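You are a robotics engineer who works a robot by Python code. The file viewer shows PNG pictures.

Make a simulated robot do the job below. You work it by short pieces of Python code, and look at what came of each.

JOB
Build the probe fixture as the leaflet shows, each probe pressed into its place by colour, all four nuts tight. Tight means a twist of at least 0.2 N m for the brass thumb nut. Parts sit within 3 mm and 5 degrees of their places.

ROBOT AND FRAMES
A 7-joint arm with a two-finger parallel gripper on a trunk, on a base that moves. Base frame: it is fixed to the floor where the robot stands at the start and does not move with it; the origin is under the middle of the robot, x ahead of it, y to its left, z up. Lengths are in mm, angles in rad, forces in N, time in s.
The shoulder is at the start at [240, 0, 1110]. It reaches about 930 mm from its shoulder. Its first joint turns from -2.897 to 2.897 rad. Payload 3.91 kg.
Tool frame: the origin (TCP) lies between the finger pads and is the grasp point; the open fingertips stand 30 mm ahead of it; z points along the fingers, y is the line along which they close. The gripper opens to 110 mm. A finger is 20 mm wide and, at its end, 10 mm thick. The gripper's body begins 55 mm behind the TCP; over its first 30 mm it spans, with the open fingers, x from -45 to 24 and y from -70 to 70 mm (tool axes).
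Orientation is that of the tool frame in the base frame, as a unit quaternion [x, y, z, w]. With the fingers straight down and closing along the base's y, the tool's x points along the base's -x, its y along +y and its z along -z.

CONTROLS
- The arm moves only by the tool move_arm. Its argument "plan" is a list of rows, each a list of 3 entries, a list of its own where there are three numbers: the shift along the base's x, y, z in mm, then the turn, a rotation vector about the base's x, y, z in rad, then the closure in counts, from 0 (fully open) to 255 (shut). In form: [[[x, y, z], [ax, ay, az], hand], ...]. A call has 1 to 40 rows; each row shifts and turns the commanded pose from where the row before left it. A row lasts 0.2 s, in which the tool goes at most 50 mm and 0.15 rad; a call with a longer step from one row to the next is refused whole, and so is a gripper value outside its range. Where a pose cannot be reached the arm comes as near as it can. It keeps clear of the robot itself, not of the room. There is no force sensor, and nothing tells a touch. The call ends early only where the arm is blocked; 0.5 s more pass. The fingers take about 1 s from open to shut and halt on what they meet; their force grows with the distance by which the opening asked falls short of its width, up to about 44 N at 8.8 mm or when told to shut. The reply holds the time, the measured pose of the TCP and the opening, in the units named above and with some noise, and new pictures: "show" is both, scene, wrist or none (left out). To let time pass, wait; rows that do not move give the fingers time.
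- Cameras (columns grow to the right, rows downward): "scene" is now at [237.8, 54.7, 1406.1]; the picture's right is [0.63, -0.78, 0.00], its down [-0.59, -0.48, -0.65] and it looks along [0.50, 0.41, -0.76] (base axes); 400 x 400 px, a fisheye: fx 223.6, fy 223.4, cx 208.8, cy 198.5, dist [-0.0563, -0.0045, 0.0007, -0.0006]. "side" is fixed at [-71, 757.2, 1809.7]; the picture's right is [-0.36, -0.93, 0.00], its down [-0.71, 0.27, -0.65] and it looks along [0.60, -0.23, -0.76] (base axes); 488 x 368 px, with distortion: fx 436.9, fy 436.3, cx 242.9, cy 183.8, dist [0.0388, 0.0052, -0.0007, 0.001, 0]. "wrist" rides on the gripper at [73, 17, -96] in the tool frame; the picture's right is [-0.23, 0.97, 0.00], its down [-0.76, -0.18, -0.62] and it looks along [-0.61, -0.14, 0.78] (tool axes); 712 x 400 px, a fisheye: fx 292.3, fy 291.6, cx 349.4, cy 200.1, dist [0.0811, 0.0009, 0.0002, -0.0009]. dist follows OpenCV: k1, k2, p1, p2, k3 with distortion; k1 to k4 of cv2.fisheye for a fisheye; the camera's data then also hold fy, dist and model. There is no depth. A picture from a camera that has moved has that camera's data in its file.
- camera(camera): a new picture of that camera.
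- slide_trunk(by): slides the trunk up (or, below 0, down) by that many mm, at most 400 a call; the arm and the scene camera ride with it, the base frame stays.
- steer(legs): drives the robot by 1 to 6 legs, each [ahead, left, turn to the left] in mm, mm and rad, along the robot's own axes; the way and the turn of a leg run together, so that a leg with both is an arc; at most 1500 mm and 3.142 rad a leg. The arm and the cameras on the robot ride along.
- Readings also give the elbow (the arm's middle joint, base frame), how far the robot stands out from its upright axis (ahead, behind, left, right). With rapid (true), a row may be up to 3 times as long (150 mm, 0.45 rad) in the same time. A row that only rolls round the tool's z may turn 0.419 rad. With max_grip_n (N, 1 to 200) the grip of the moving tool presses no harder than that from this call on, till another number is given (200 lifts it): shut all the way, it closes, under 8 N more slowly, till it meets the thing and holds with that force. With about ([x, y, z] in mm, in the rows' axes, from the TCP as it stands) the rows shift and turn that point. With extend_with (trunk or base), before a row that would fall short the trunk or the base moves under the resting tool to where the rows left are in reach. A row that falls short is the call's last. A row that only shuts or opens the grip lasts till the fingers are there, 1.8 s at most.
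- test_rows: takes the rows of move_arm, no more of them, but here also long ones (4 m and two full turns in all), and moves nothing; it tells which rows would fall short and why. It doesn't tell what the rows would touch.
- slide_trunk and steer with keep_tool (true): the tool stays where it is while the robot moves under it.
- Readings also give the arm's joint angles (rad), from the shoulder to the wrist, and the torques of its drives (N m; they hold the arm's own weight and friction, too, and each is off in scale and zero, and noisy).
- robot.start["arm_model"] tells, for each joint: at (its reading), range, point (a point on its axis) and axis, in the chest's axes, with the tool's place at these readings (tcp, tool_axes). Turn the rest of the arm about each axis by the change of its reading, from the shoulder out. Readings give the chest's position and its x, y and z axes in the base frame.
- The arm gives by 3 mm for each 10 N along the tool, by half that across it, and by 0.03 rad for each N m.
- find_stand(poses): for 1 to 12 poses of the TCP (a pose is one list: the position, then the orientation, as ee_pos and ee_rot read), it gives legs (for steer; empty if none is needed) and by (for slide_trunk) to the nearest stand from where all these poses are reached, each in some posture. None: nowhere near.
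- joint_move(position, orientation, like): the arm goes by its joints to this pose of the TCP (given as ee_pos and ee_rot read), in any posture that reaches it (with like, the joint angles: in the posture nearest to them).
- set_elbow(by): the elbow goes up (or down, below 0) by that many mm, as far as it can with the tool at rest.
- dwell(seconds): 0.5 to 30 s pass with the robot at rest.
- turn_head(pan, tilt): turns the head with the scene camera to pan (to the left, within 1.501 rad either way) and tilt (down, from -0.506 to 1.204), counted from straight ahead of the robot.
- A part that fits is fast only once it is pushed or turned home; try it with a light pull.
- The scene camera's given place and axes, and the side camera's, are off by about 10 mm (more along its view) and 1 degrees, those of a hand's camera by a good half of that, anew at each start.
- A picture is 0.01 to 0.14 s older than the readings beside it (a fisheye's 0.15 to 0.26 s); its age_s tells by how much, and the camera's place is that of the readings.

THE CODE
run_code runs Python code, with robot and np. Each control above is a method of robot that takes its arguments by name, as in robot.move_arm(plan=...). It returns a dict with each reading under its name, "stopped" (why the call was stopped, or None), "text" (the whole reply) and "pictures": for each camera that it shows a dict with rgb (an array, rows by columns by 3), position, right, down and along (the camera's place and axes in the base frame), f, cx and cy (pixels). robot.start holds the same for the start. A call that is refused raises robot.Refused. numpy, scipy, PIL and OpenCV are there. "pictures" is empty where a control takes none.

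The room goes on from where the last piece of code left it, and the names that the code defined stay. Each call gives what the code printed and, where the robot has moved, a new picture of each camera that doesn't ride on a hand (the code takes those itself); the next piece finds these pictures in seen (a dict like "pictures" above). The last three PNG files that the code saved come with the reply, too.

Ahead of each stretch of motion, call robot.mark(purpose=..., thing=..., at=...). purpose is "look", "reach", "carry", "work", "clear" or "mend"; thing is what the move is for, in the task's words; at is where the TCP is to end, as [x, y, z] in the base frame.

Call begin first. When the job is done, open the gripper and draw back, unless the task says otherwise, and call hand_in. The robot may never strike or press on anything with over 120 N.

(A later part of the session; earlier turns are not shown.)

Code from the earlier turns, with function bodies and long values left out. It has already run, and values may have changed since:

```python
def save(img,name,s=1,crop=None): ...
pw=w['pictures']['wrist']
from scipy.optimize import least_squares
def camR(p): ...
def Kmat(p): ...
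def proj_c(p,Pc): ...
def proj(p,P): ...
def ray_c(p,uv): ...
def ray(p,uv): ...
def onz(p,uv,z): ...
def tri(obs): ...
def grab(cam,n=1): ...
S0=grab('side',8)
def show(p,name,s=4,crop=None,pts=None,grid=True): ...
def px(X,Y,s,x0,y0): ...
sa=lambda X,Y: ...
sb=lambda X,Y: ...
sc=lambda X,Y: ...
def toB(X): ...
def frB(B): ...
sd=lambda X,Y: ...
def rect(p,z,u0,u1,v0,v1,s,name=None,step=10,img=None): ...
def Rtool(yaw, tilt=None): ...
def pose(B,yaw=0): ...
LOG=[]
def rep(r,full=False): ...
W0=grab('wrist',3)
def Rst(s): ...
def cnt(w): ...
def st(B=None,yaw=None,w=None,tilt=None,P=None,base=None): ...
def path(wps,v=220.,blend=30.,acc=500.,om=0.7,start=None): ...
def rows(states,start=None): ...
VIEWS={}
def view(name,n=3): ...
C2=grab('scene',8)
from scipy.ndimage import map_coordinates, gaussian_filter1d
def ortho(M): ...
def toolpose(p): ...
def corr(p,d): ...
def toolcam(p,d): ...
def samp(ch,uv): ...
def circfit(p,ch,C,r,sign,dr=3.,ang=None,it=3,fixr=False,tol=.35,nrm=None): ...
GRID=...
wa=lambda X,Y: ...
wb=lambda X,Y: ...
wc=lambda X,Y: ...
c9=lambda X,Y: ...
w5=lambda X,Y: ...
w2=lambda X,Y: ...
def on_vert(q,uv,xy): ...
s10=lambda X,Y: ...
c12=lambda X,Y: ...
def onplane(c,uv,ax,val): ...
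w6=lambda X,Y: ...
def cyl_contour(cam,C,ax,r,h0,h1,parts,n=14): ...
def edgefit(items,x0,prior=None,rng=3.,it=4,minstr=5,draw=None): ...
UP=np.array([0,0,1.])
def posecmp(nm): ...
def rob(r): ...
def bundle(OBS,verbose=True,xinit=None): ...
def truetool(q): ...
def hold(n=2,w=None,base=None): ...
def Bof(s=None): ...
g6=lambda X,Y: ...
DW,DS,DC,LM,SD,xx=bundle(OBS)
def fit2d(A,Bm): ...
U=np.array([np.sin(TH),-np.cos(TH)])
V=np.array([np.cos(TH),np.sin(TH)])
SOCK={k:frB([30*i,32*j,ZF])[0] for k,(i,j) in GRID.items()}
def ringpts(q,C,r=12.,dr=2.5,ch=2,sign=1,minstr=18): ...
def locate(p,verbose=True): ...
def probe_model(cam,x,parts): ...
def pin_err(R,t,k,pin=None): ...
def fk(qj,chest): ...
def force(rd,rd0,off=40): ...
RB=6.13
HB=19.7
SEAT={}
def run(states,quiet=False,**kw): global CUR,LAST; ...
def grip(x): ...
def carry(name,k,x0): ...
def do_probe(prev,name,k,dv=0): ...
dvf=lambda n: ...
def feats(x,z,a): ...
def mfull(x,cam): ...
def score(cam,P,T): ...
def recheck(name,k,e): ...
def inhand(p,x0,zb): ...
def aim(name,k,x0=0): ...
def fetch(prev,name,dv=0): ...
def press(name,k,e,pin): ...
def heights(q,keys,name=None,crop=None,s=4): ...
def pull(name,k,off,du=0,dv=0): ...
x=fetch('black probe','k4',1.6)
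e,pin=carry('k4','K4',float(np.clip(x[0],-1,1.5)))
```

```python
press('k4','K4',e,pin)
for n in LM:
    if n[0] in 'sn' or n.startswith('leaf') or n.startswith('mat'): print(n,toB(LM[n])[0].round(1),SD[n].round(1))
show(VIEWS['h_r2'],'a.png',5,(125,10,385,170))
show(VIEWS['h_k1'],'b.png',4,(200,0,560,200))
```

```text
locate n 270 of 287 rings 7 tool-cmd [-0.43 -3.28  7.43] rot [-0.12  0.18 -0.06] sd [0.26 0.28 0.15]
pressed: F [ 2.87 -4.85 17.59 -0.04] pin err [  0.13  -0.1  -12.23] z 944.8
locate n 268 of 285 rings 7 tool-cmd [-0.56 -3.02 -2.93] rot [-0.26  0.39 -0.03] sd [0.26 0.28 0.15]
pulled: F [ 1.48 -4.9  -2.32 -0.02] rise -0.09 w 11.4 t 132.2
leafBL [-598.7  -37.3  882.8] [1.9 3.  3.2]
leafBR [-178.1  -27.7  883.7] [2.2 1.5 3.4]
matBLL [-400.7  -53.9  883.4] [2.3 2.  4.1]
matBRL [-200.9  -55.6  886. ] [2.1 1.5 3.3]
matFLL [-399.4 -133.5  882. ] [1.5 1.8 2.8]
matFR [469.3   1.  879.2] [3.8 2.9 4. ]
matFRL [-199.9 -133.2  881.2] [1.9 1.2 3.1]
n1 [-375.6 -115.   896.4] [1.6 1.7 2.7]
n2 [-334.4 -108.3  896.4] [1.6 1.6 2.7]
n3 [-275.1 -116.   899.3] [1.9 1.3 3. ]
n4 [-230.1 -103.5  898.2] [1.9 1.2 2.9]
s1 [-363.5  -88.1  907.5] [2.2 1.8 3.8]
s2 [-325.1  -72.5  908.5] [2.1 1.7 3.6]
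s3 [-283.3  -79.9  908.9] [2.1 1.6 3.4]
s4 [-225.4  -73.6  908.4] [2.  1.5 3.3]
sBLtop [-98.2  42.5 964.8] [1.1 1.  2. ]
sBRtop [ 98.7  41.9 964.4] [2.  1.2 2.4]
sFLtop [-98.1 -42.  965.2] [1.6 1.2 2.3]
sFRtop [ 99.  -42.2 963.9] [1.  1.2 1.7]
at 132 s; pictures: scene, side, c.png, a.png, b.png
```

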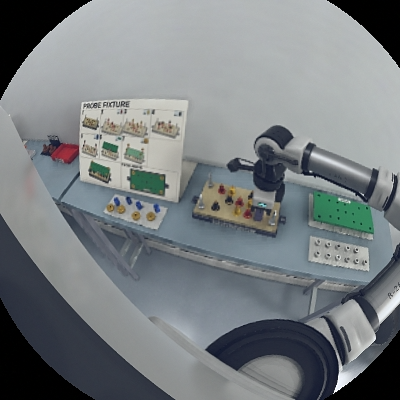

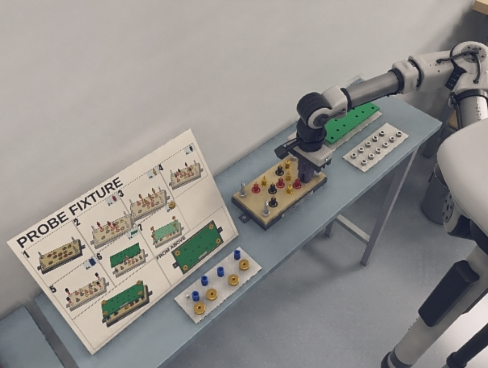

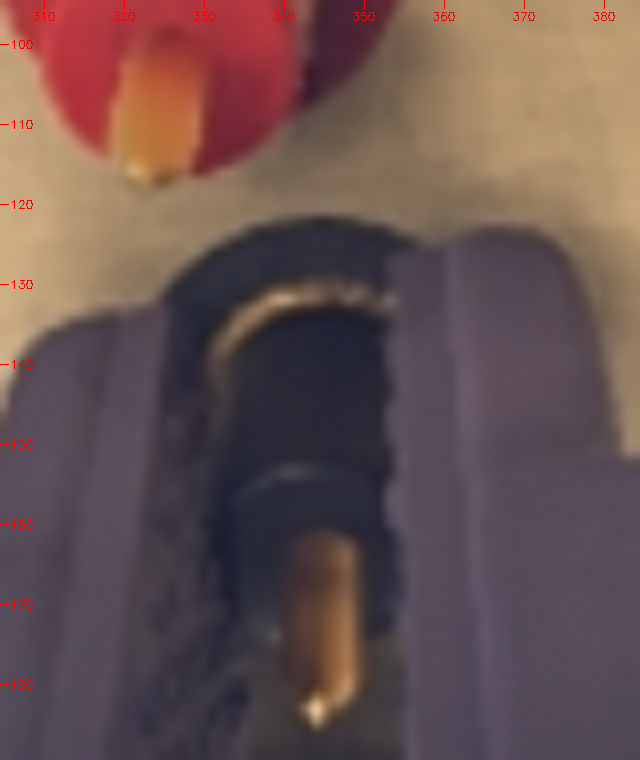

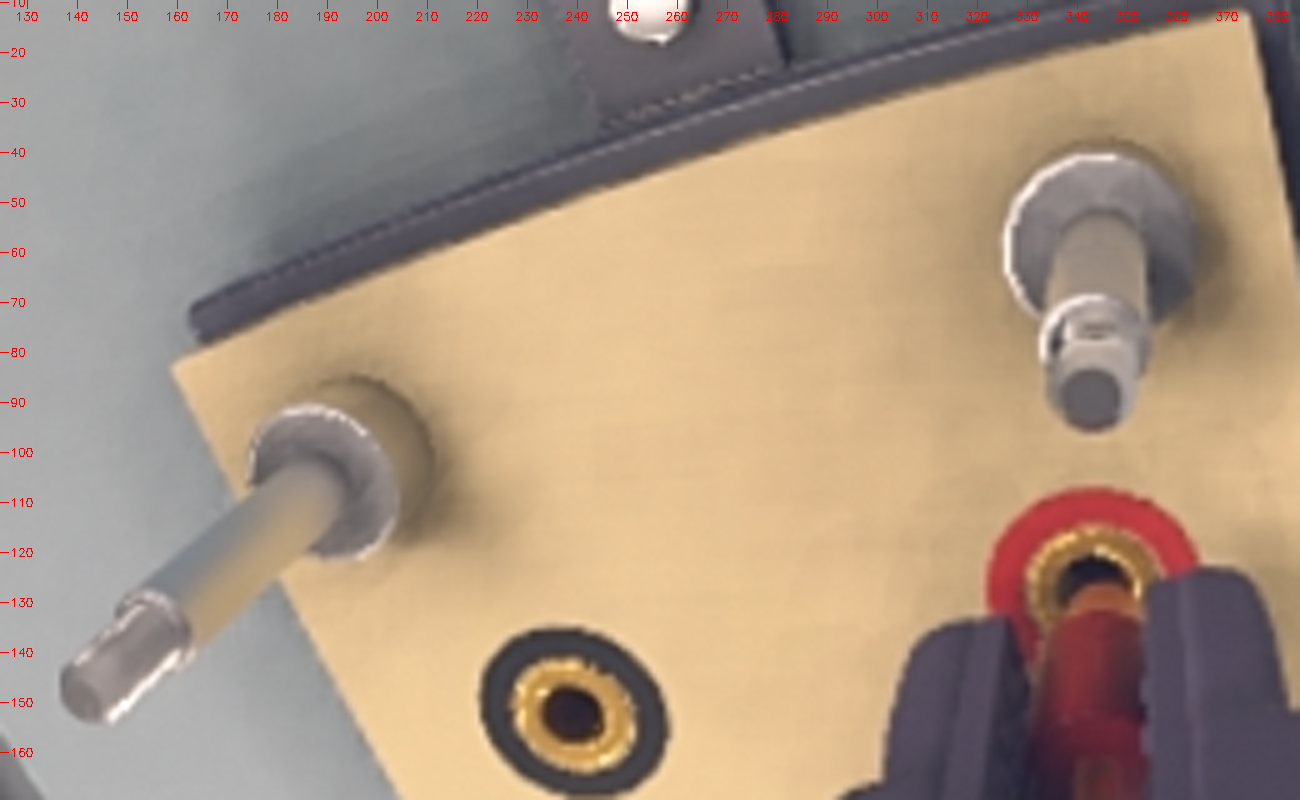

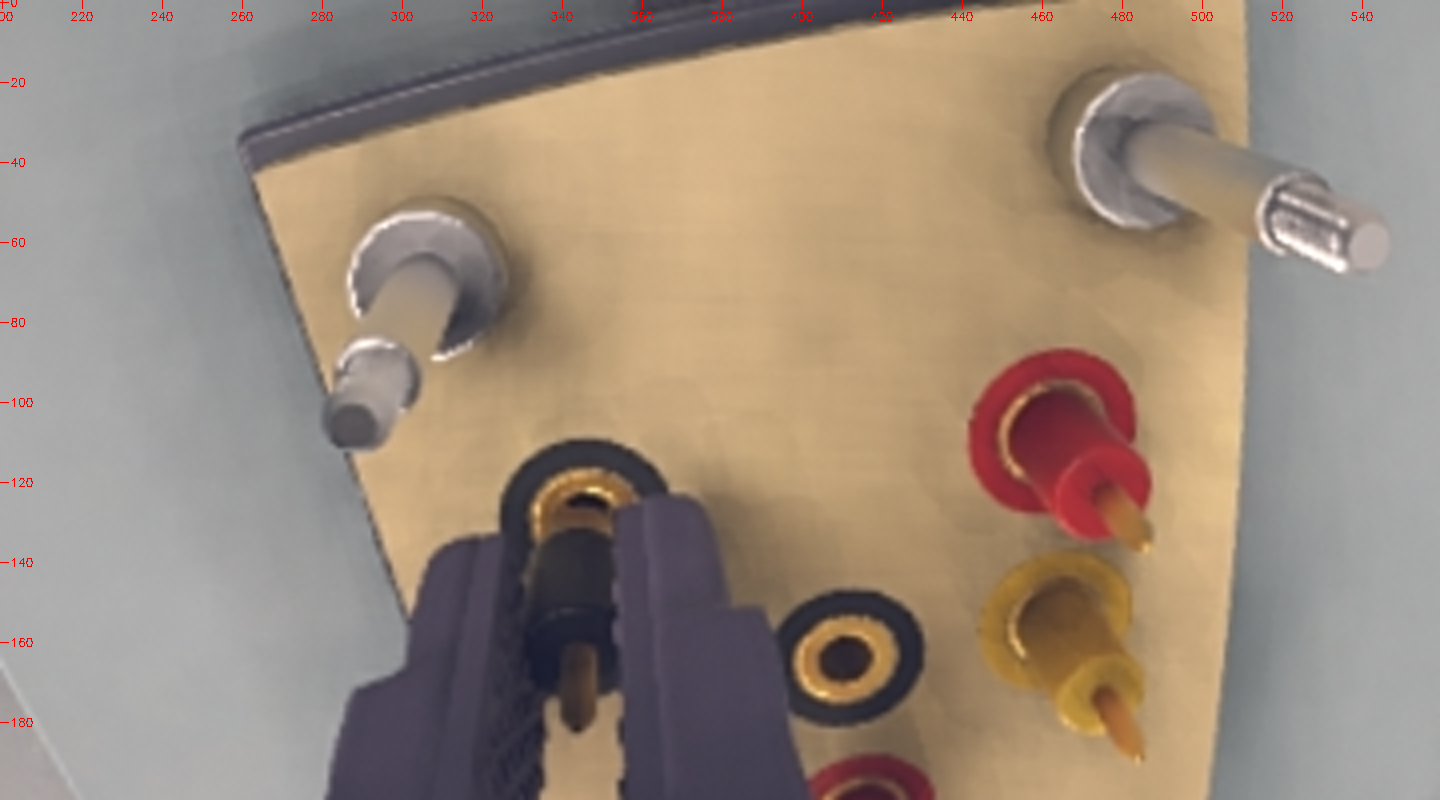

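```python
qa=VIEWS['h_r2']['fit']; qb=VIEWS['h_k1']['fit']; A_=lambda X,Y:px(X,Y,5,125,10); B_=lambda X,Y:px(X,Y,4,200,0)
for nm,a,b in [('FL tip',(86,697),(350,425)),('FL shoulder',(155,627),(378,378)),('FL collar',(325,482),(425,286)),('BL tip',(1090,398),(1368,245)),('BL shoulder',(1095,343),(1297,215)),('BL collar',(1098,247),(1145,150))]:
    X,er=tri([(qa,A_(*a)),(qb,B_(*b))]); print(nm,toB(X)[0].round(2),np.round(er,2))
def dia(q,a,b,X): return np.linalg.norm(ray(q,a)-ray(q,b))*np.linalg.norm(X-q['position'])
print('tip flat',dia(qa,A_(1060,398),A_(1121,398),frB([-98,42,965])[0]),'thread',dia(qa,A_(1047,385),A_(1138,385),frB([-98,42,962])[0]),'shoulder',dia(qa,A_(1040,343),A_(1151,343),frB([-98,42,950])[0]),'collar',dia(qa,A_(1002,247),A_(1196,247),frB([-98,42,920])[0]))
show(W0,'a.png',10,(380,135,490,225))
show(pw,'b.png',10,(525,95,620,180))
show(S0,'c.png',12,(170,240,270,328))
```

```text
FL tip [-97.88 -42.54 964.52] [0.11 0.11]
FL shoulder [-98.23 -41.87 953.55] [0.26 0.26]
FL collar [-97.83 -42.11 918.79] [0.11 0.11]
BL tip [-98.13  41.92 965.8 ] [0.02 0.02]
BL shoulder [-98.07  42.11 953.57] [0.25 0.25]
BL collar [-98.13  41.88 919.54] [0.06 0.06]
tip flat 3.905282557992954 thread 5.98777545142516 shoulder 8.10270317091761 collar 17.6152892566938
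at 132 s; pictures: a.png, b.png, c.png
```

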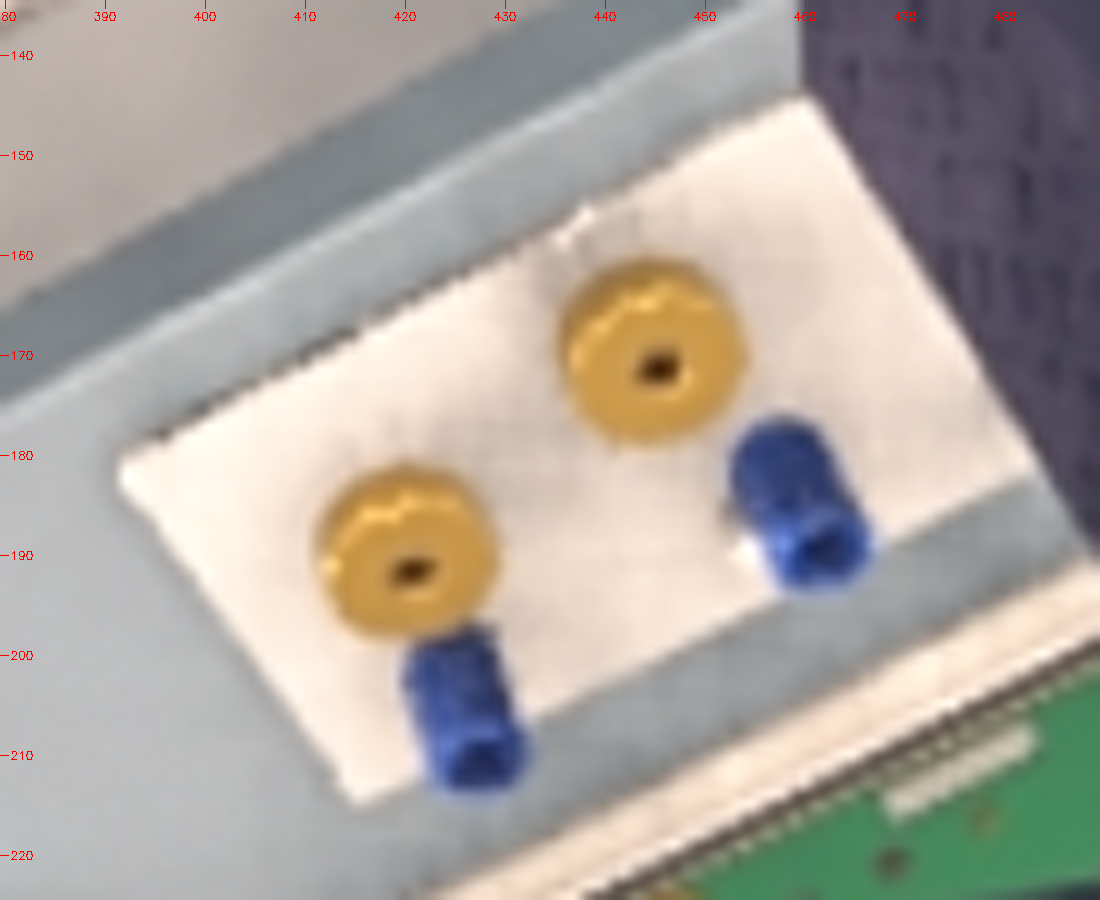

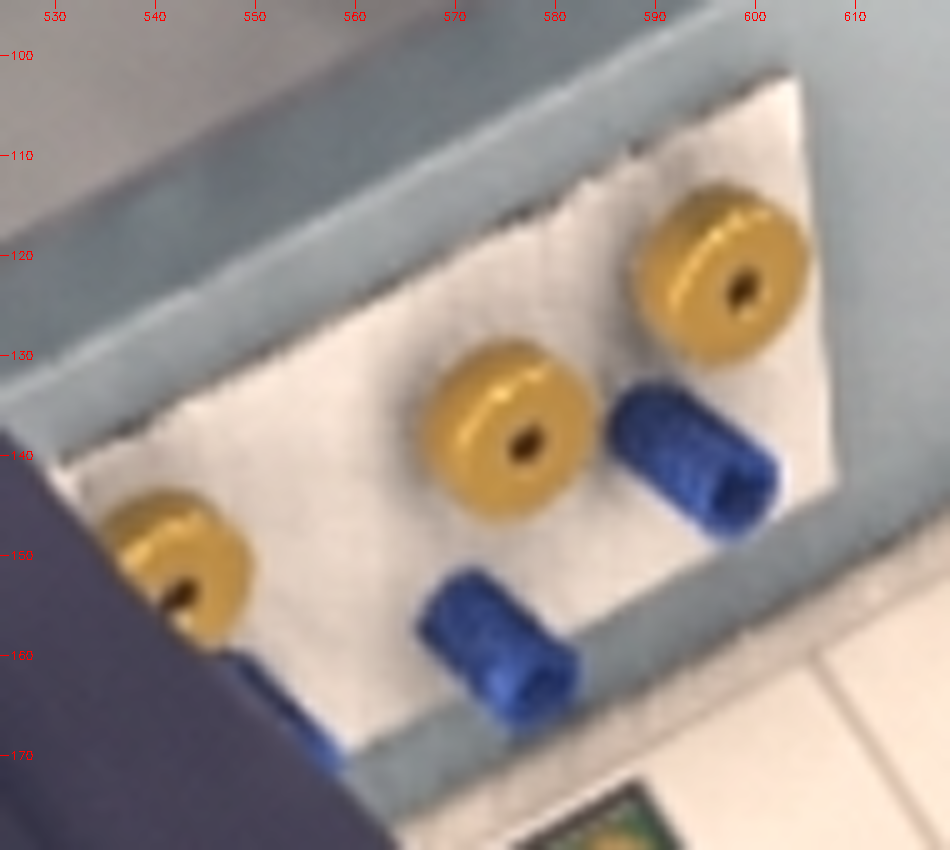

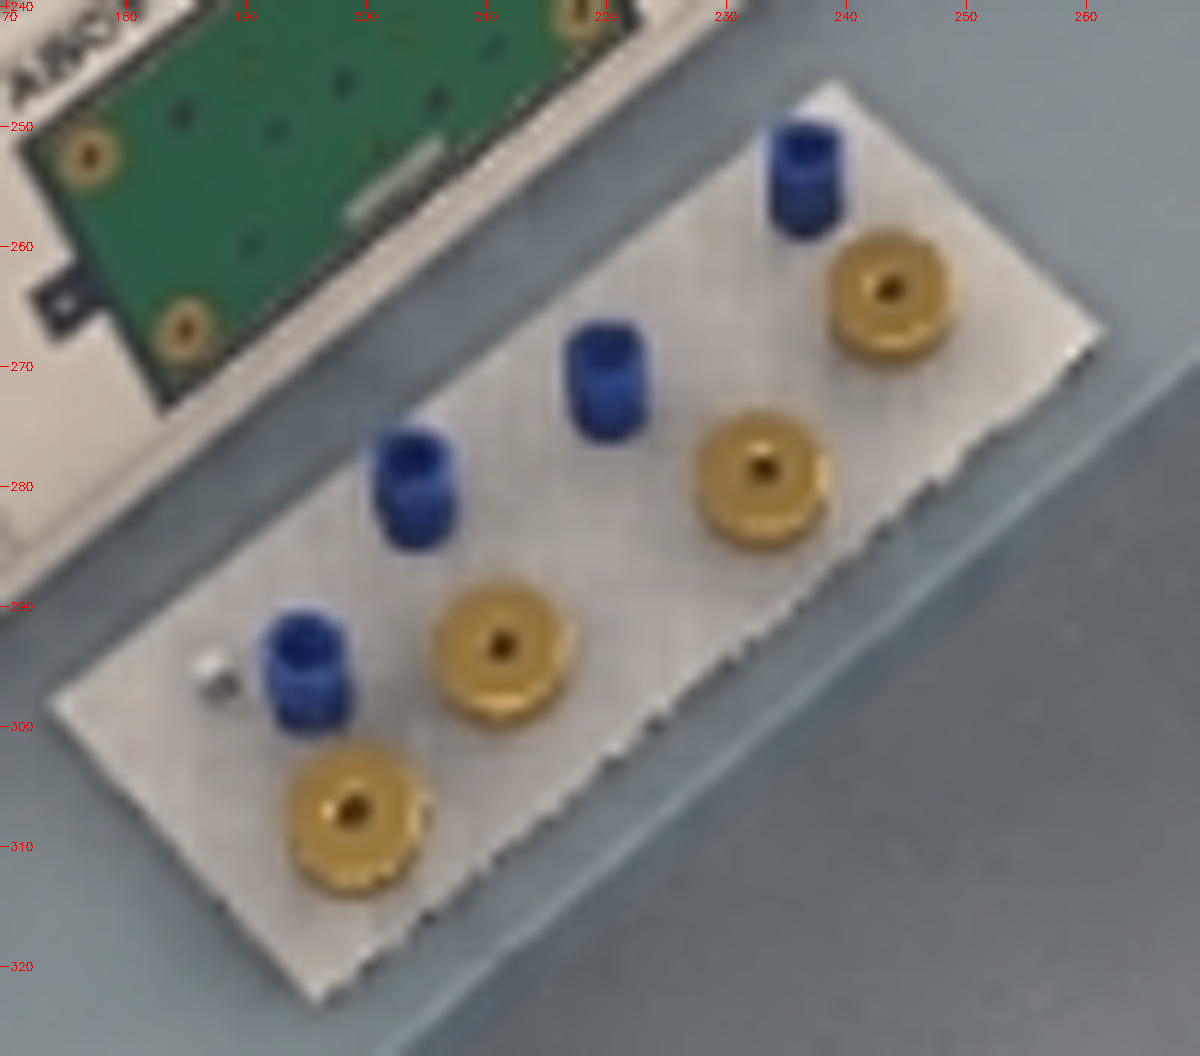

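```python
print(list(VIEWS))
show(VIEWS['ga_y3'],'a.png',4,(430,0,712,250))
show(VIEWS['ga_y1'],'b.png',4,(430,0,712,250))
show(VIEWS['ga_r3'],'c.png',4,(400,0,712,250))
```

```text
['v1', 'v2', 'v3', 'v3b', 'v3c', 'g1a', 'g1b', 'h1', 'h1b', 'i1', 'i2', 'i3', 'ga_r2', 'h_r2', 'p_r2', 'u_r2', 'ga_r3', 'h_r3', 'p_r3', 'u_r3', 'ga_y1', 'h_y1', 'p_y1', 'm_y1', 'm2_y1', 'm3_y1', 'm4_y1', 'm5_y1', 'ga_y2', 'h_y2', 'p_y2', 'u_y2', 'ga_y3', 'h_y3', 'p_y3', 'u_y3', 'ga_y4', 'h_y4', 'p_y4', 'u_y4', 'ga_k1', 'h_k1', 'p_k1', 'u_k1', 'ga_k2', 'h_k2', 'p_k2', 'u_k2', 'ga_k3', 'h_k3', 'p_k3', 'u_k3', 'ga_k4', 'h_k4', 'p_k4', 'u_k4']
at 132 s; pictures: a.png, b.png, c.png
```

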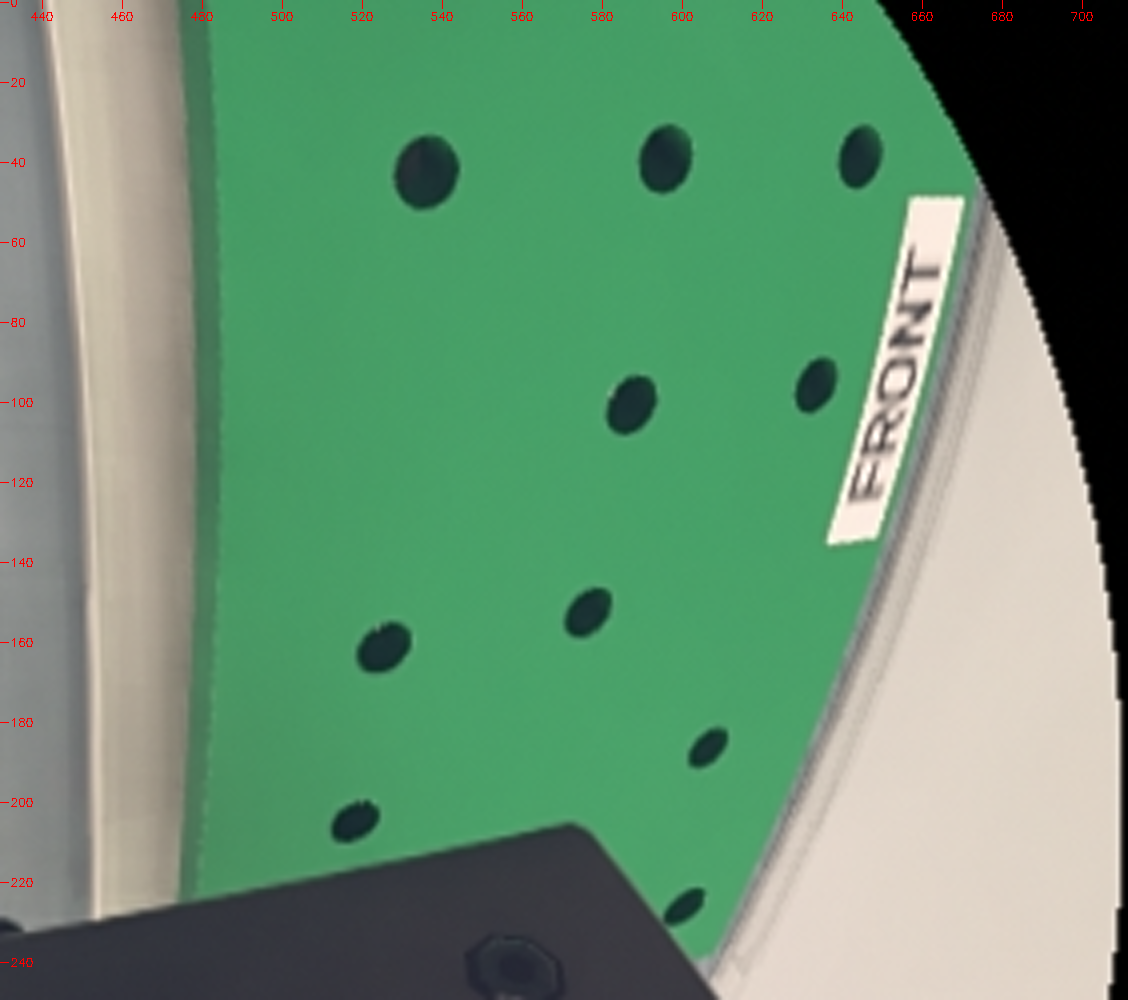

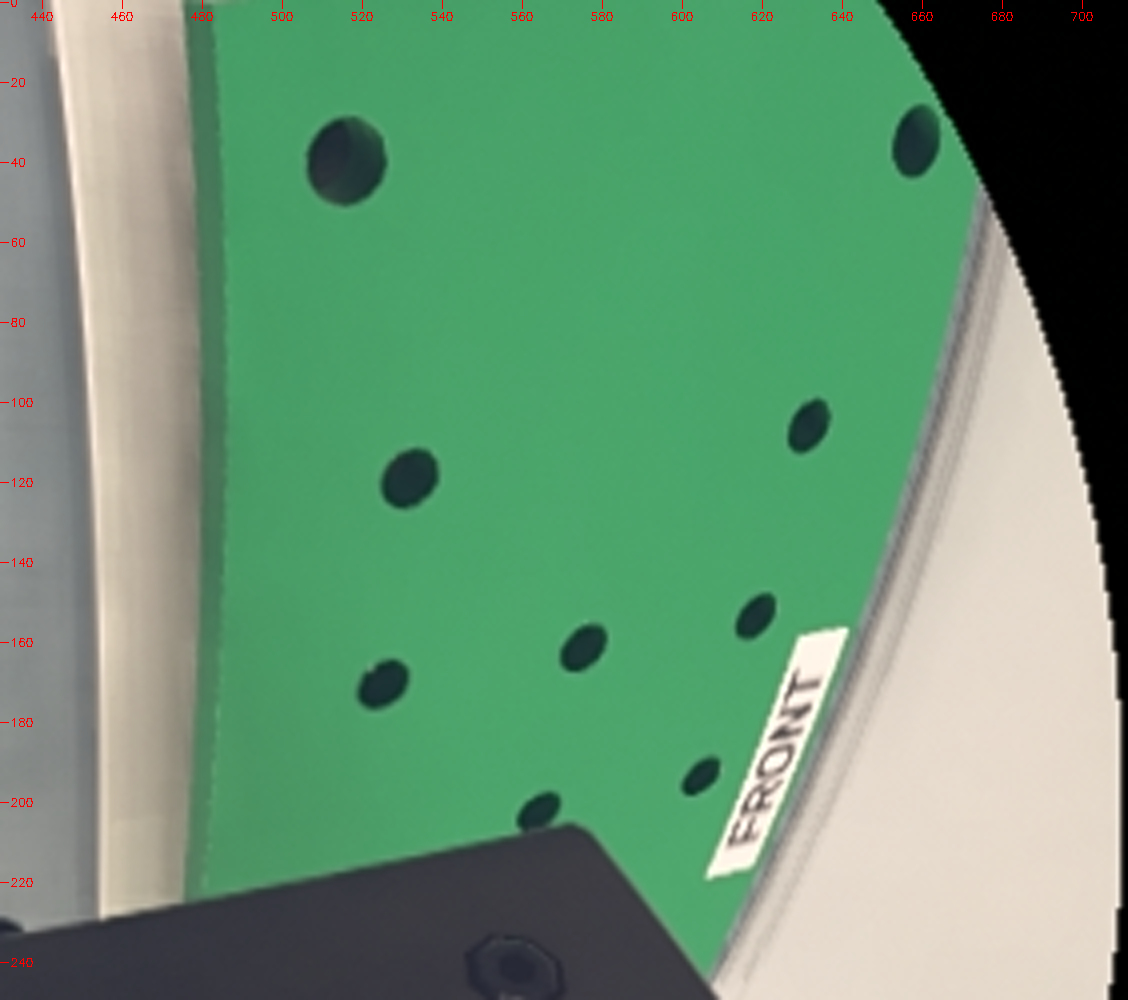

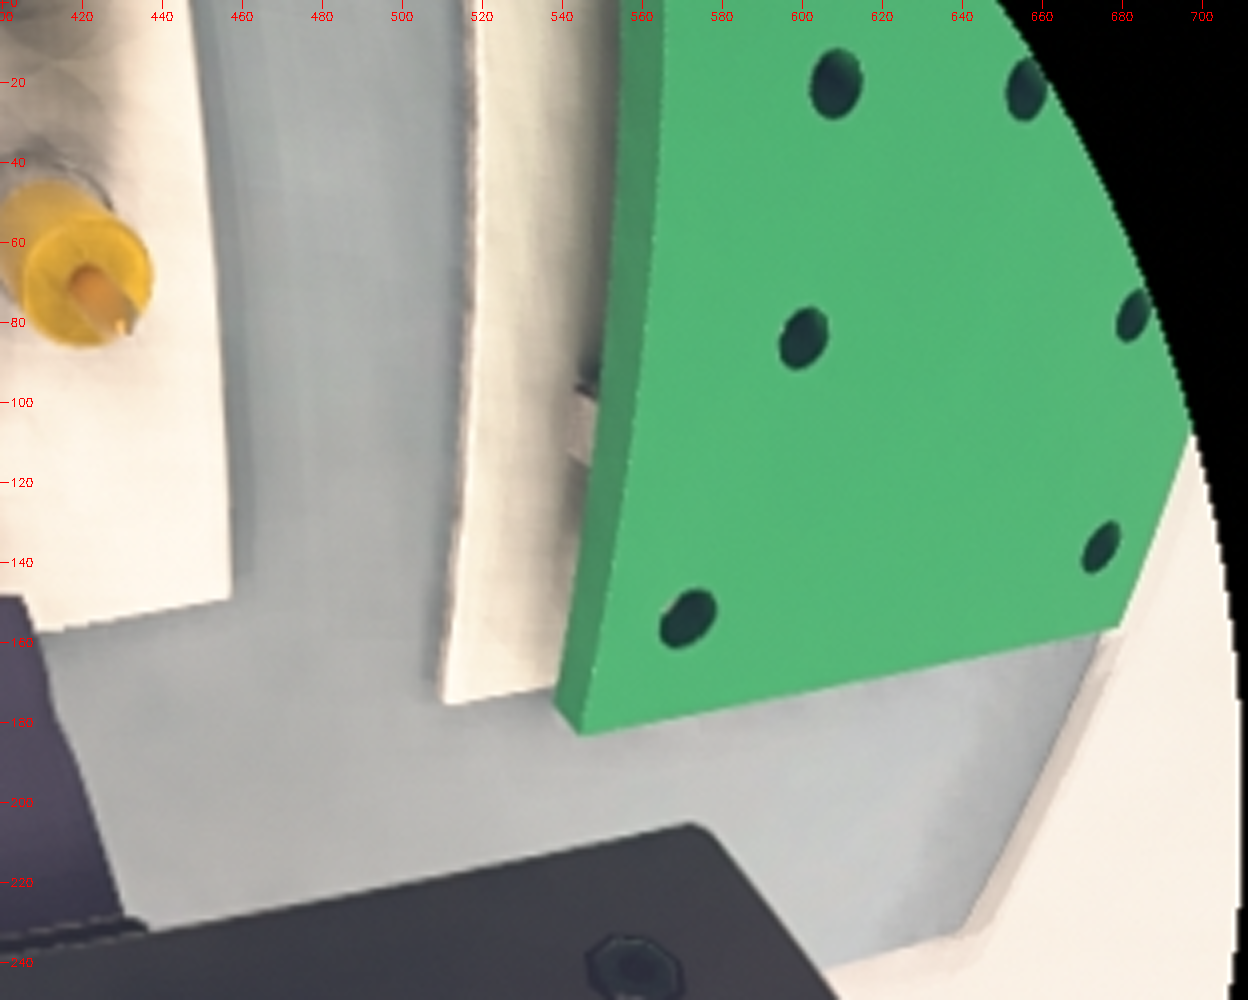

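```python
# board model as it lies (turned half round): holes in its own frame
BH=[(-30*i,-32*j,3.75) for i,j in GRID.values()]+[(a*98,b*42,4.5) for a in(1,-1) for b in(1,-1)]
nm2={'bFL':(-98,-42),'bBL':(-98,42),'bFR':(98,-42),'bBR':(98,42),'b5':(-60,32),'b7':(-60,-32),'b8':(-30,-32),'b9':(-30,0),'b10':(-30,32),'b3':(30,-32),'b2':(60,-32),'b4':(30,0),'b1':(60,32)}
Bm=np.array([toB(LM[k])[0] for k in nm2]); thb,tb,er=fit2d(np.array(list(nm2.values()),float),Bm); ZBD=Bm[:,2].mean()
print(np.degrees(thb),tb,ZBD,np.abs(er).max())
def bd(a,b,z=0): 
    c,s=np.cos(thb),np.sin(thb); return frB([tb[0]+c*a-s*b,tb[1]+s*a+c*b,ZBD+z])[0]
def tobd(X):
    B=toB(X); c,s=np.cos(thb),np.sin(thb); d=B[:,:2]-tb; return np.c_[c*d[:,0]+s*d[:,1],-s*d[:,0]+c*d[:,1],B[:,2]-ZBD]
def locate_board(p,verbose=True):
    q0=corr({k:v for k,v in p.items() if k!='fit'},DW); q=q0; d=np.zeros(6)
    for dr in(3.2,1.5):
        ob=[]
        for a,b,r in BH:
            uv=proj(q,bd(a,b))[0]
            if not(8<uv[0]<704 and 8<uv[1]<392): continue
            f=circfit(q,q['rgb'][...,1],bd(a,b),r,1,dr=dr)
            if f and f['n']>=55 and abs(f['r']-r)<.5: ob.append((bd(a,b),f['uv']))
        X=np.array([o[0] for o in ob]); uv=np.array([o[1] for o in ob])
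        s=least_squares(lambda d:np.r_[((proj(corr(q0,d),X)-uv)/.15).ravel(),d/[1.5,1.5,1.5,.003,.003,.003]],d); d=s.x; q=corr(q0,d)
    p['fit']=q; R,t=truetool(q)
    if verbose: print('holes',len(ob),'rms',round(.15*np.sqrt(np.mean(s.fun[:-6]**2)),2),'tool-cmd',(toB(t)-toB(p['cmd'][:3]))[0].round(2))
    return q
def edge_line(q,P0,P1,dirn,ch=1,sign=0,rng=3,n=30):
    """offsets along dirn of the edge near the line P0-P1"""
    out=[]; ss=np.arange(-rng,rng+1e-6,.05); img=q['rgb'].astype(np.float32); im=img[...,1]-img[...,0] if ch=='g' else img[...,ch]
    for t in np.linspace(0,1,n):
        uv=proj(q,P0+(P1-P0)*t+ss[:,None]*dirn)
        if uv.min()<2 or uv[:,0].max()>709 or uv[:,1].max()>397: continue
        g=gaussian_filter1d(samp(im,uv),6,order=1,mode='nearest')*20; g=np.abs(g) if sign==0 else g*sign; j=g.argmax()
        if 2<j<len(ss)-3 and g[j]>4: out.append(ss[j])
    return (round(float(np.median(out)),2),round(float(np.std(out)),2),len(out)) if out else None
eV=np.r_[V,0]; eU=np.r_[U,0]
for nm,a0,a1 in[('v2',-110,-40),('v3c',-110,-40),('g1a',-110,-50),('ga_y1',-90,-30),('ga_y2',-60,0),('ga_y3',-10,60),('ga_y4',30,100),('ga_k1',-110,-50),('ga_k3',-40,20),('ga_r3',60,110)]:
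    q=locate_board(VIEWS[nm])
    print(nm,'back top',edge_line(q,bd(a0,56),bd(a1,56),eV,'g',-1),'front top',edge_line(q,bd(a0,-56),bd(a1,-56),eV,1,1,rng=1.8),'front bottom z',edge_line(q,bd(a0,-56,-7),bd(a1,-56,-7),UP,'g',1,rng=4))
show(VIEWS['ga_k1'],'a.png',5,(480,0,712,250)); show(VIEWS['ga_k2'],'b.png',5,(480,0,712,250)); show(VIEWS['ga_k4'],'c.png',5,(480,0,712,250))
```

```text
-0.11071541644129788 [340.564  64.112] 907.7892767216144 0.27194350239715703
holes 4 rms 0.04 tool-cmd [-0.07 -0.37  0.27]
v2 back top (-0.1, 0.21, 30) front top (-0.05, 0.14, 30) front bottom z (2.02, 1.25, 30)
holes 7 rms 0.03 tool-cmd [-0.4  -2.29 -0.57]
v3c back top (-0.1, 0.17, 30) front top (-0.1, 0.18, 30) front bottom z (-0.65, 0.65, 30)
holes 5 rms 0.03 tool-cmd [ 0.05 -1.6  -1.4 ]
g1a back top (0.1, 0.15, 30) front top (-0.05, 0.12, 30) front bottom z (-0.98, 0.4, 30)
holes 9 rms 0.04 tool-cmd [ 1.82 -3.13  0.2 ]
ga_y1 back top (0.05, 0.13, 30) front top (-0.05, 0.12, 30) front bottom z (-0.75, 0.4, 30)
holes 9 rms 0.03 tool-cmd [ 0.66 -2.13  0.39]
ga_y2 back top (0.07, 0.4, 30) front top (-0.05, 0.11, 30) front bottom z (-0.63, 0.43, 30)
holes 10 rms 0.04 tool-cmd [ 0.17 -2.67 -0.49]
ga_y3 back top (0.42, 0.33, 30) front top (-0.1, 0.14, 30) front bottom z (-0.55, 0.41, 30)
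holes 8 rms 0.03 tool-cmd [ 0.95 -1.88  0.45]
ga_y4 back top (0.05, 0.15, 30) front top (-0.1, 0.12, 30) front bottom z (-0.75, 0.49, 30)
holes 7 rms 0.03 tool-cmd [ 1.21 -3.04 -0.35]
ga_k1 back top (-0.35, 0.56, 25) front top (-0.1, 0.11, 30) front bottom z (-0.95, 0.21, 30)
holes 10 rms 0.04 tool-cmd [-0.4  -2.51 -0.26]
ga_k3 back top (0.65, 0.68, 26) front top (-0.1, 0.12, 30) front bottom z (-0.85, 0.2, 30)
holes 6 rms 0.02 tool-cmd [ 0.22 -3.19 -1.5 ]
ga_r3 back top (-0.25, 0.52, 21) front top (-0.05, 0.09, 30) front bottom z (-0.8, 0.2, 30)
at 132 s; pictures: a.png, b.png, c.png
```

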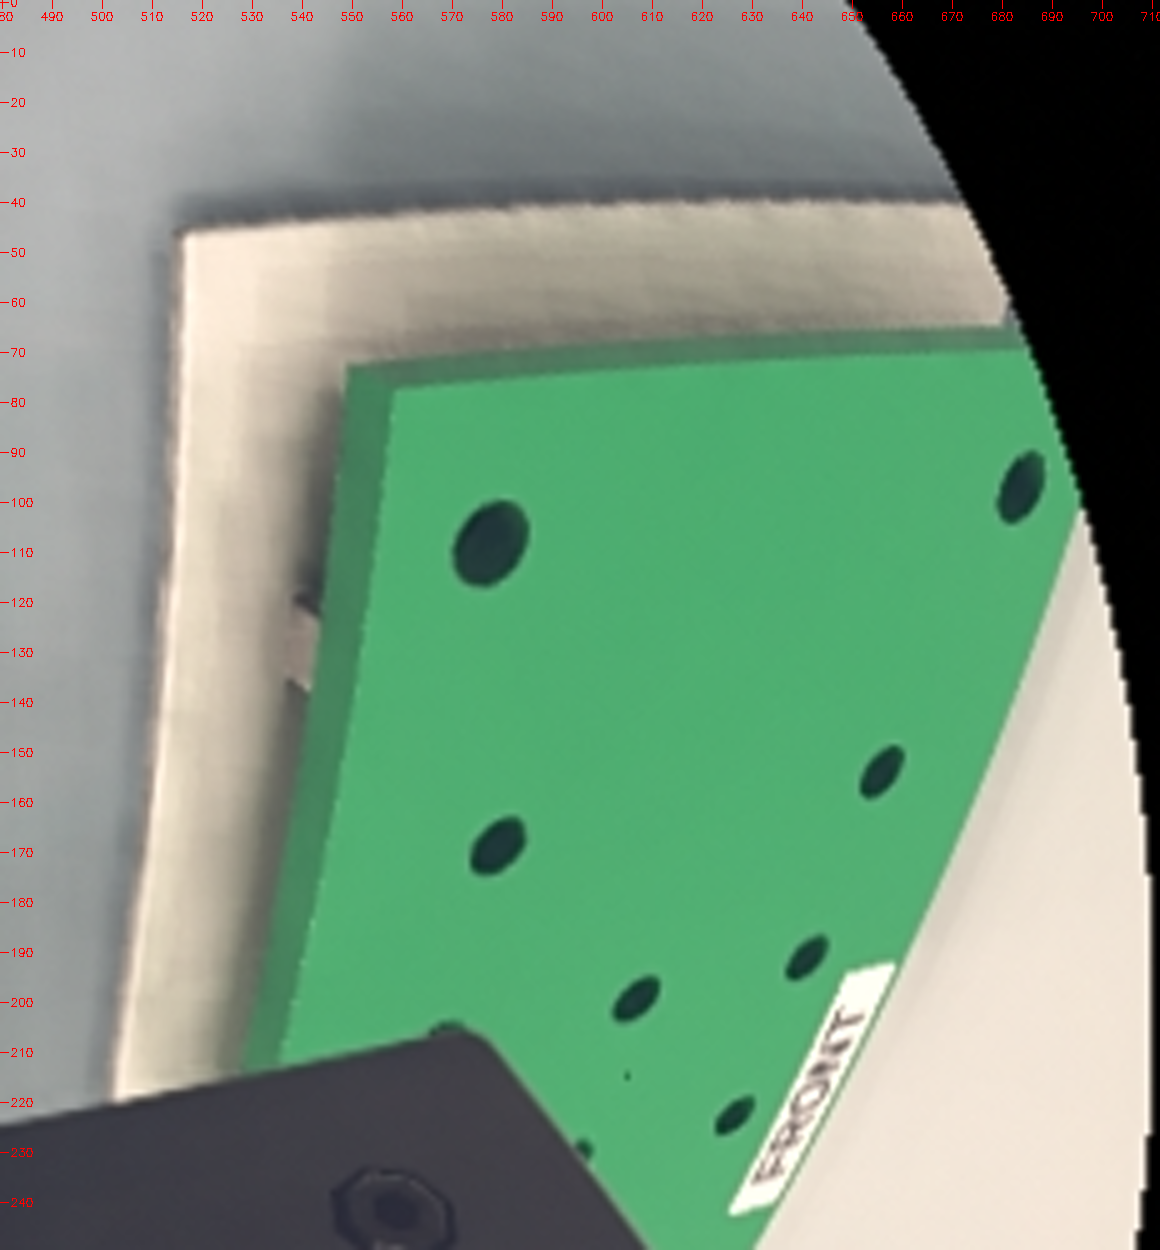

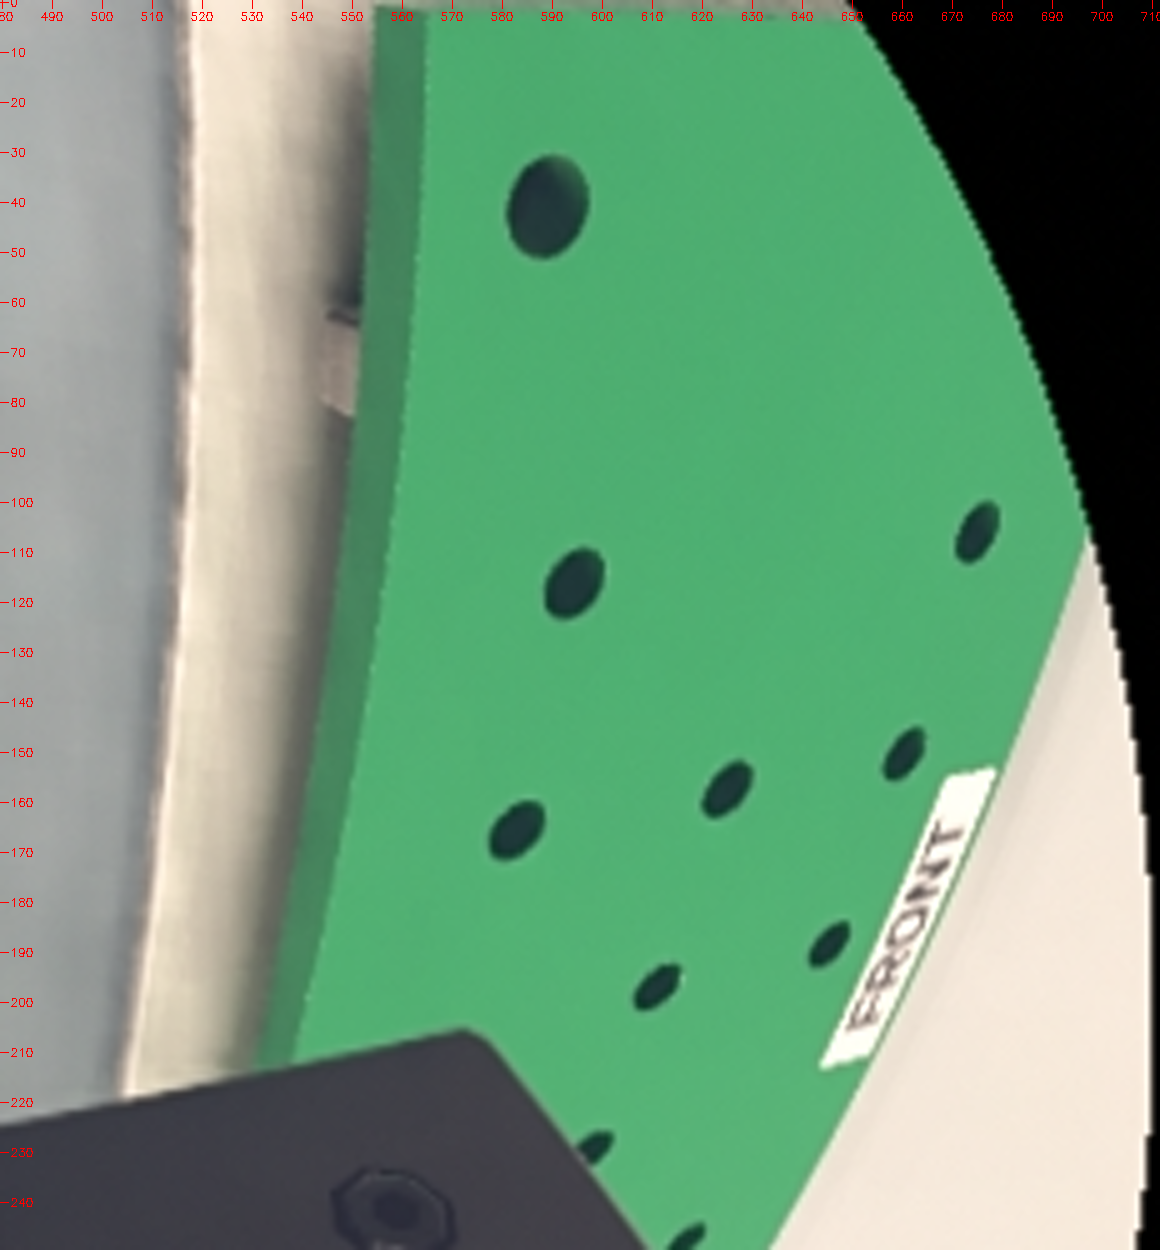

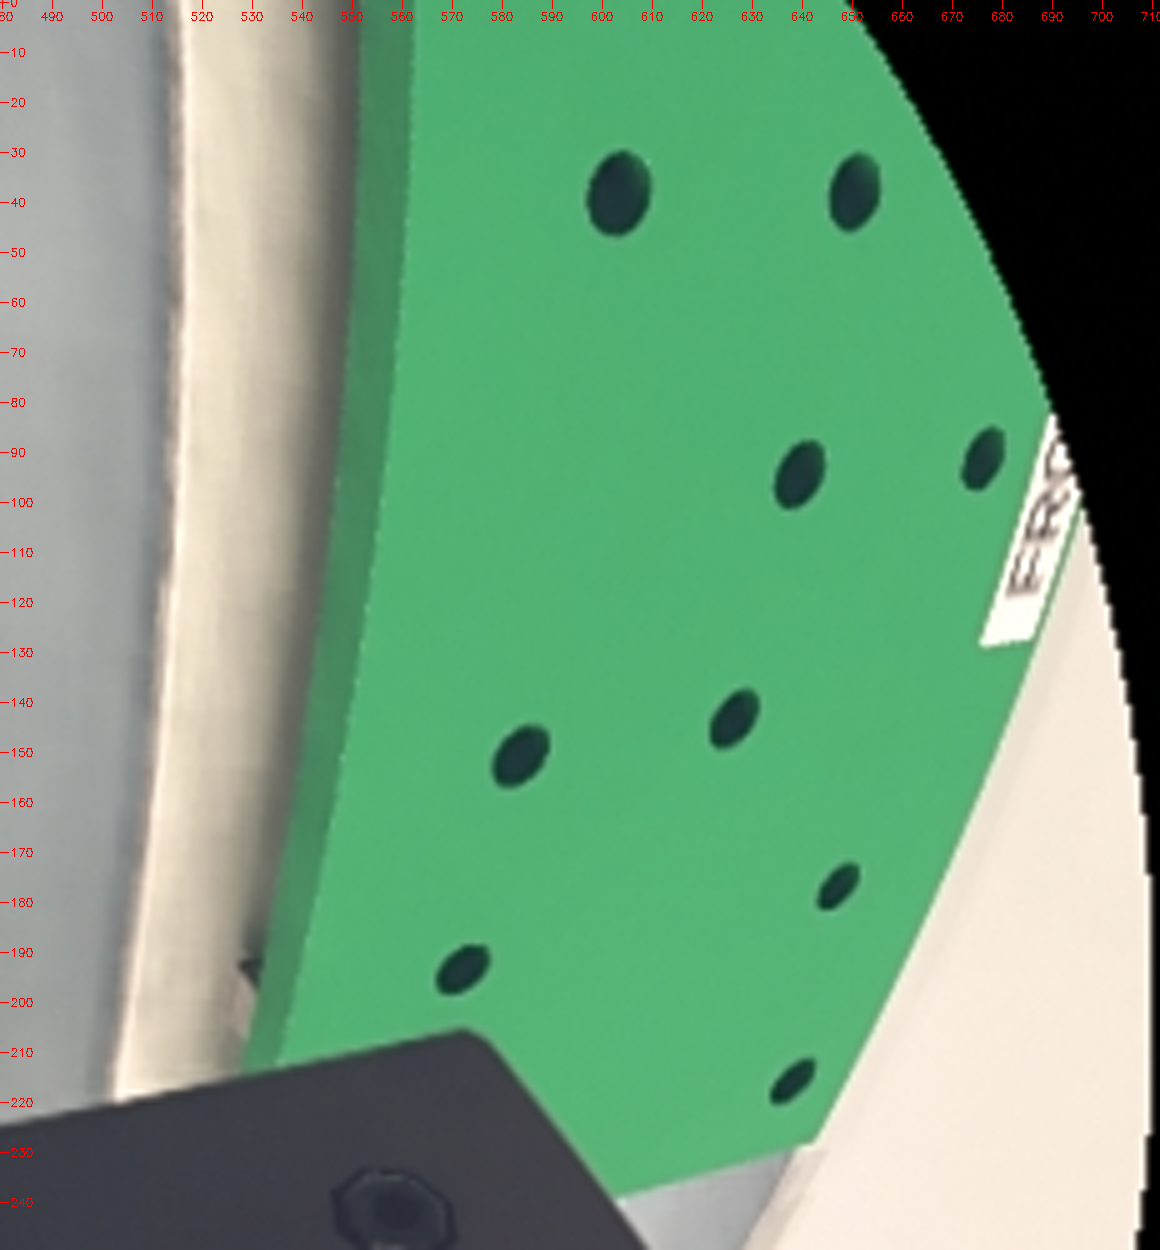

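```python
for nm in('ga_k2','ga_k4'): locate_board(VIEWS[nm])
k5=lambda X,Y:px(X,Y,5,480,0); r4=lambda X,Y:px(X,Y,4,400,0)
qk1,qk2,qr3,qk4=[VIEWS[n]['fit'] for n in('ga_k1','ga_k2','ga_r3','ga_k4')]
for nm,ob in [('rail L a',[(qk1,k5(294,600)),(qk2,k5(327,314))]),('rail L b',[(qk1,k5(283,679)),(qk2,k5(320,402))]),('rail R a',[(qr3,r4(576,386)),(qk4,k5(239,966))]),('mat FL',[(qk1,k5(183,233)),(VIEWS['v2']['fit'],wb(64,162))])]:
    X,er=tri(ob); print(nm,tobd(X)[0].round(1),X[2].round(1),np.round(er,2),'on z=883.8',[tobd(onz(q,uv,883.8))[0].round(1) for q,uv in ob])
print('rail R b',tobd(onz(qr3,r4(567,455),883.8)),'mat FR',tobd(onz(qr3,r4(446,706),883.8)),'board FR top',tobd(onz(qr3,r4(583,737),ZBD)))
print('bench back right corner',[toB(onz(qr3,r4(960,930),z)) for z in(878,882)],'bench back edge',toB(onz(VIEWS['v2']['fit'],[wb(1143,40),wb(985,960)],880)))
print('wall line?',toB(onz(VIEWS['v2']['fit'],[wb(1180,40),wb(1040,960)],880)))
c6=lambda X,Y:px(X,Y,6,70,90); cC2=corr(C2,DC); sS0=corr(S0,DS)
for nm,a,b in [('leaf TR',(1142,48),(710,67)),('leaf TL',(38,732),(68,76)),('leaf BR',(1432,690),(655,682)),('leaf BL',(553,1412),(60,543))]:
    X,er=tri([(sS0,sc(*a)),(cC2,c6(*b))]); print(nm,toB(X)[0].round(1),np.round(er,1))
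tc=toolcam(VIEWS['v1'],DW)
print('body corners',onplane(tc,[w2(1150,411),w2(258,551)],2,-55).round(1),onplane(tc,[w2(1150,411),w2(258,551)],0,24).round(1),onplane(tc,[w2(1256,553),w2(195,672),w2(1240,582)],0,24).round(1))
print('bench front edge',toB(onz(VIEWS['v2']['fit'],[w2(412,10),w2(605,500)],880)))
```

```text
holes 9 rms 0.04 tool-cmd [-0.37 -3.21 -2.24]
holes 9 rms 0.04 tool-cmd [ 0.11 -3.38 -0.55]
rail L a [-82.9 -50.5 -21.9] 885.9 [0.13 0.13] on z=883.8 [array([-81.7, -49. , -24. ]), array([-82.3, -49.3, -24. ])]
rail L b [-74.6 -52.7 -18.9] 888.9 [0.13 0.13] on z=883.8 [array([-71.4, -49.1, -24. ]), array([-72.7, -49.4, -24. ])]
rail R a [ 72.8 -50.1 -22. ] 885.8 [0. 0.] on z=883.8 [array([ 73.7, -48.8, -24. ]), array([ 74.7, -48.8, -24. ])]
mat FL [-124.8  -65.4  -24.2] 883.6 [0.19 0.19] on z=883.8 [array([-125. ,  -65.4,  -24. ]), array([-124.6,  -65.4,  -24. ])]
rail R b [[ 84.082 -49.07  -23.989]] mat FR [[124.784 -64.613 -23.989]] board FR top [[115.073 -55.247   0.   ]]
bench back right corner [array([[570.649, 164.478, 878.   ]]), array([[564.634, 157.885, 882.   ]])] bench back edge [[211.896 162.3   880.   ]
 [374.484 161.695 880.   ]]
wall line? [[211.863 169.378 880.   ]
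 [376.917 175.047 880.   ]]
leaf TR [-181.2  123.3 1145.5] [1.2 1.2]
leaf TL [-602.1  110.8 1147.5] [1.3 1.3]
leaf BR [-176.6  -25.8  880.4] [0.6 0.6]
leaf BL [-598.7  -39.6  887.2] [0.1 0.1]
body corners [[ 22.4  56.1 -55. ]
 [ 22.3 -55.8 -55. ]] [[ 24.   54.7 -56.5]
 [ 24.  -53.  -56.5]] [[ 24.   54.8 -74.8]
 [ 24.  -52.8 -74.9]
 [ 24.   51.7 -76.8]]
bench front edge [[ 149.423 -144.965  880.   ]
 [ 422.361 -151.52   880.   ]]
at 132 s; pictures: none, as the robot has not moved
```

```python
b=Bof()
robot.mark(purpose='clear',thing='black probe',at=list(frB([b[0],b[1],1005])[0]))
run([st(w=19.5)],quiet=True)
h=st([-225.4,-71,972],yaw=0,w=30)
robot.mark(purpose='reach',thing='spacer',at=list(frB([-225.4,-73.6,926])[0]))
P=path([(st([b[0],b[1],1012]),180,32),(st([-225.4,-71,1012],yaw=0,w=30),230,34),(h,140)])
print(robot.test_rows(plan=rows(P))['text'])
run(list(P)+hold(2,base=h))
p=view('s0'); show(p,'a.png',2); posecmp('s0')
```

```text
every row is in reach
t 136.7 stopped None pos [442.4, 574.9, 970.6] B [-223.6  -72.8  970.6] yaw 0.29 zdir [ 0.001 -0.004 -1.   ] w 29.4
   q [-0.169, 1.766, -1.539, 1.892, -1.374, 1.543, -1.463] tau [0.63, 16.29, 9.57, -1.85, 0.1, -0.01, 0.02] elbow [584.4, 242.1, 1179.6] chest [140.8, 146.9, 1109.0]
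s0 cam-cmd [-1.04 -0.58 -1.52] [-0.35  0.12  0.35] read-cmd [-0.97 -2.33 -1.4 ] [-0.23 -0.04  0.29]
at 137 s; pictures: scene, side, a.png
```

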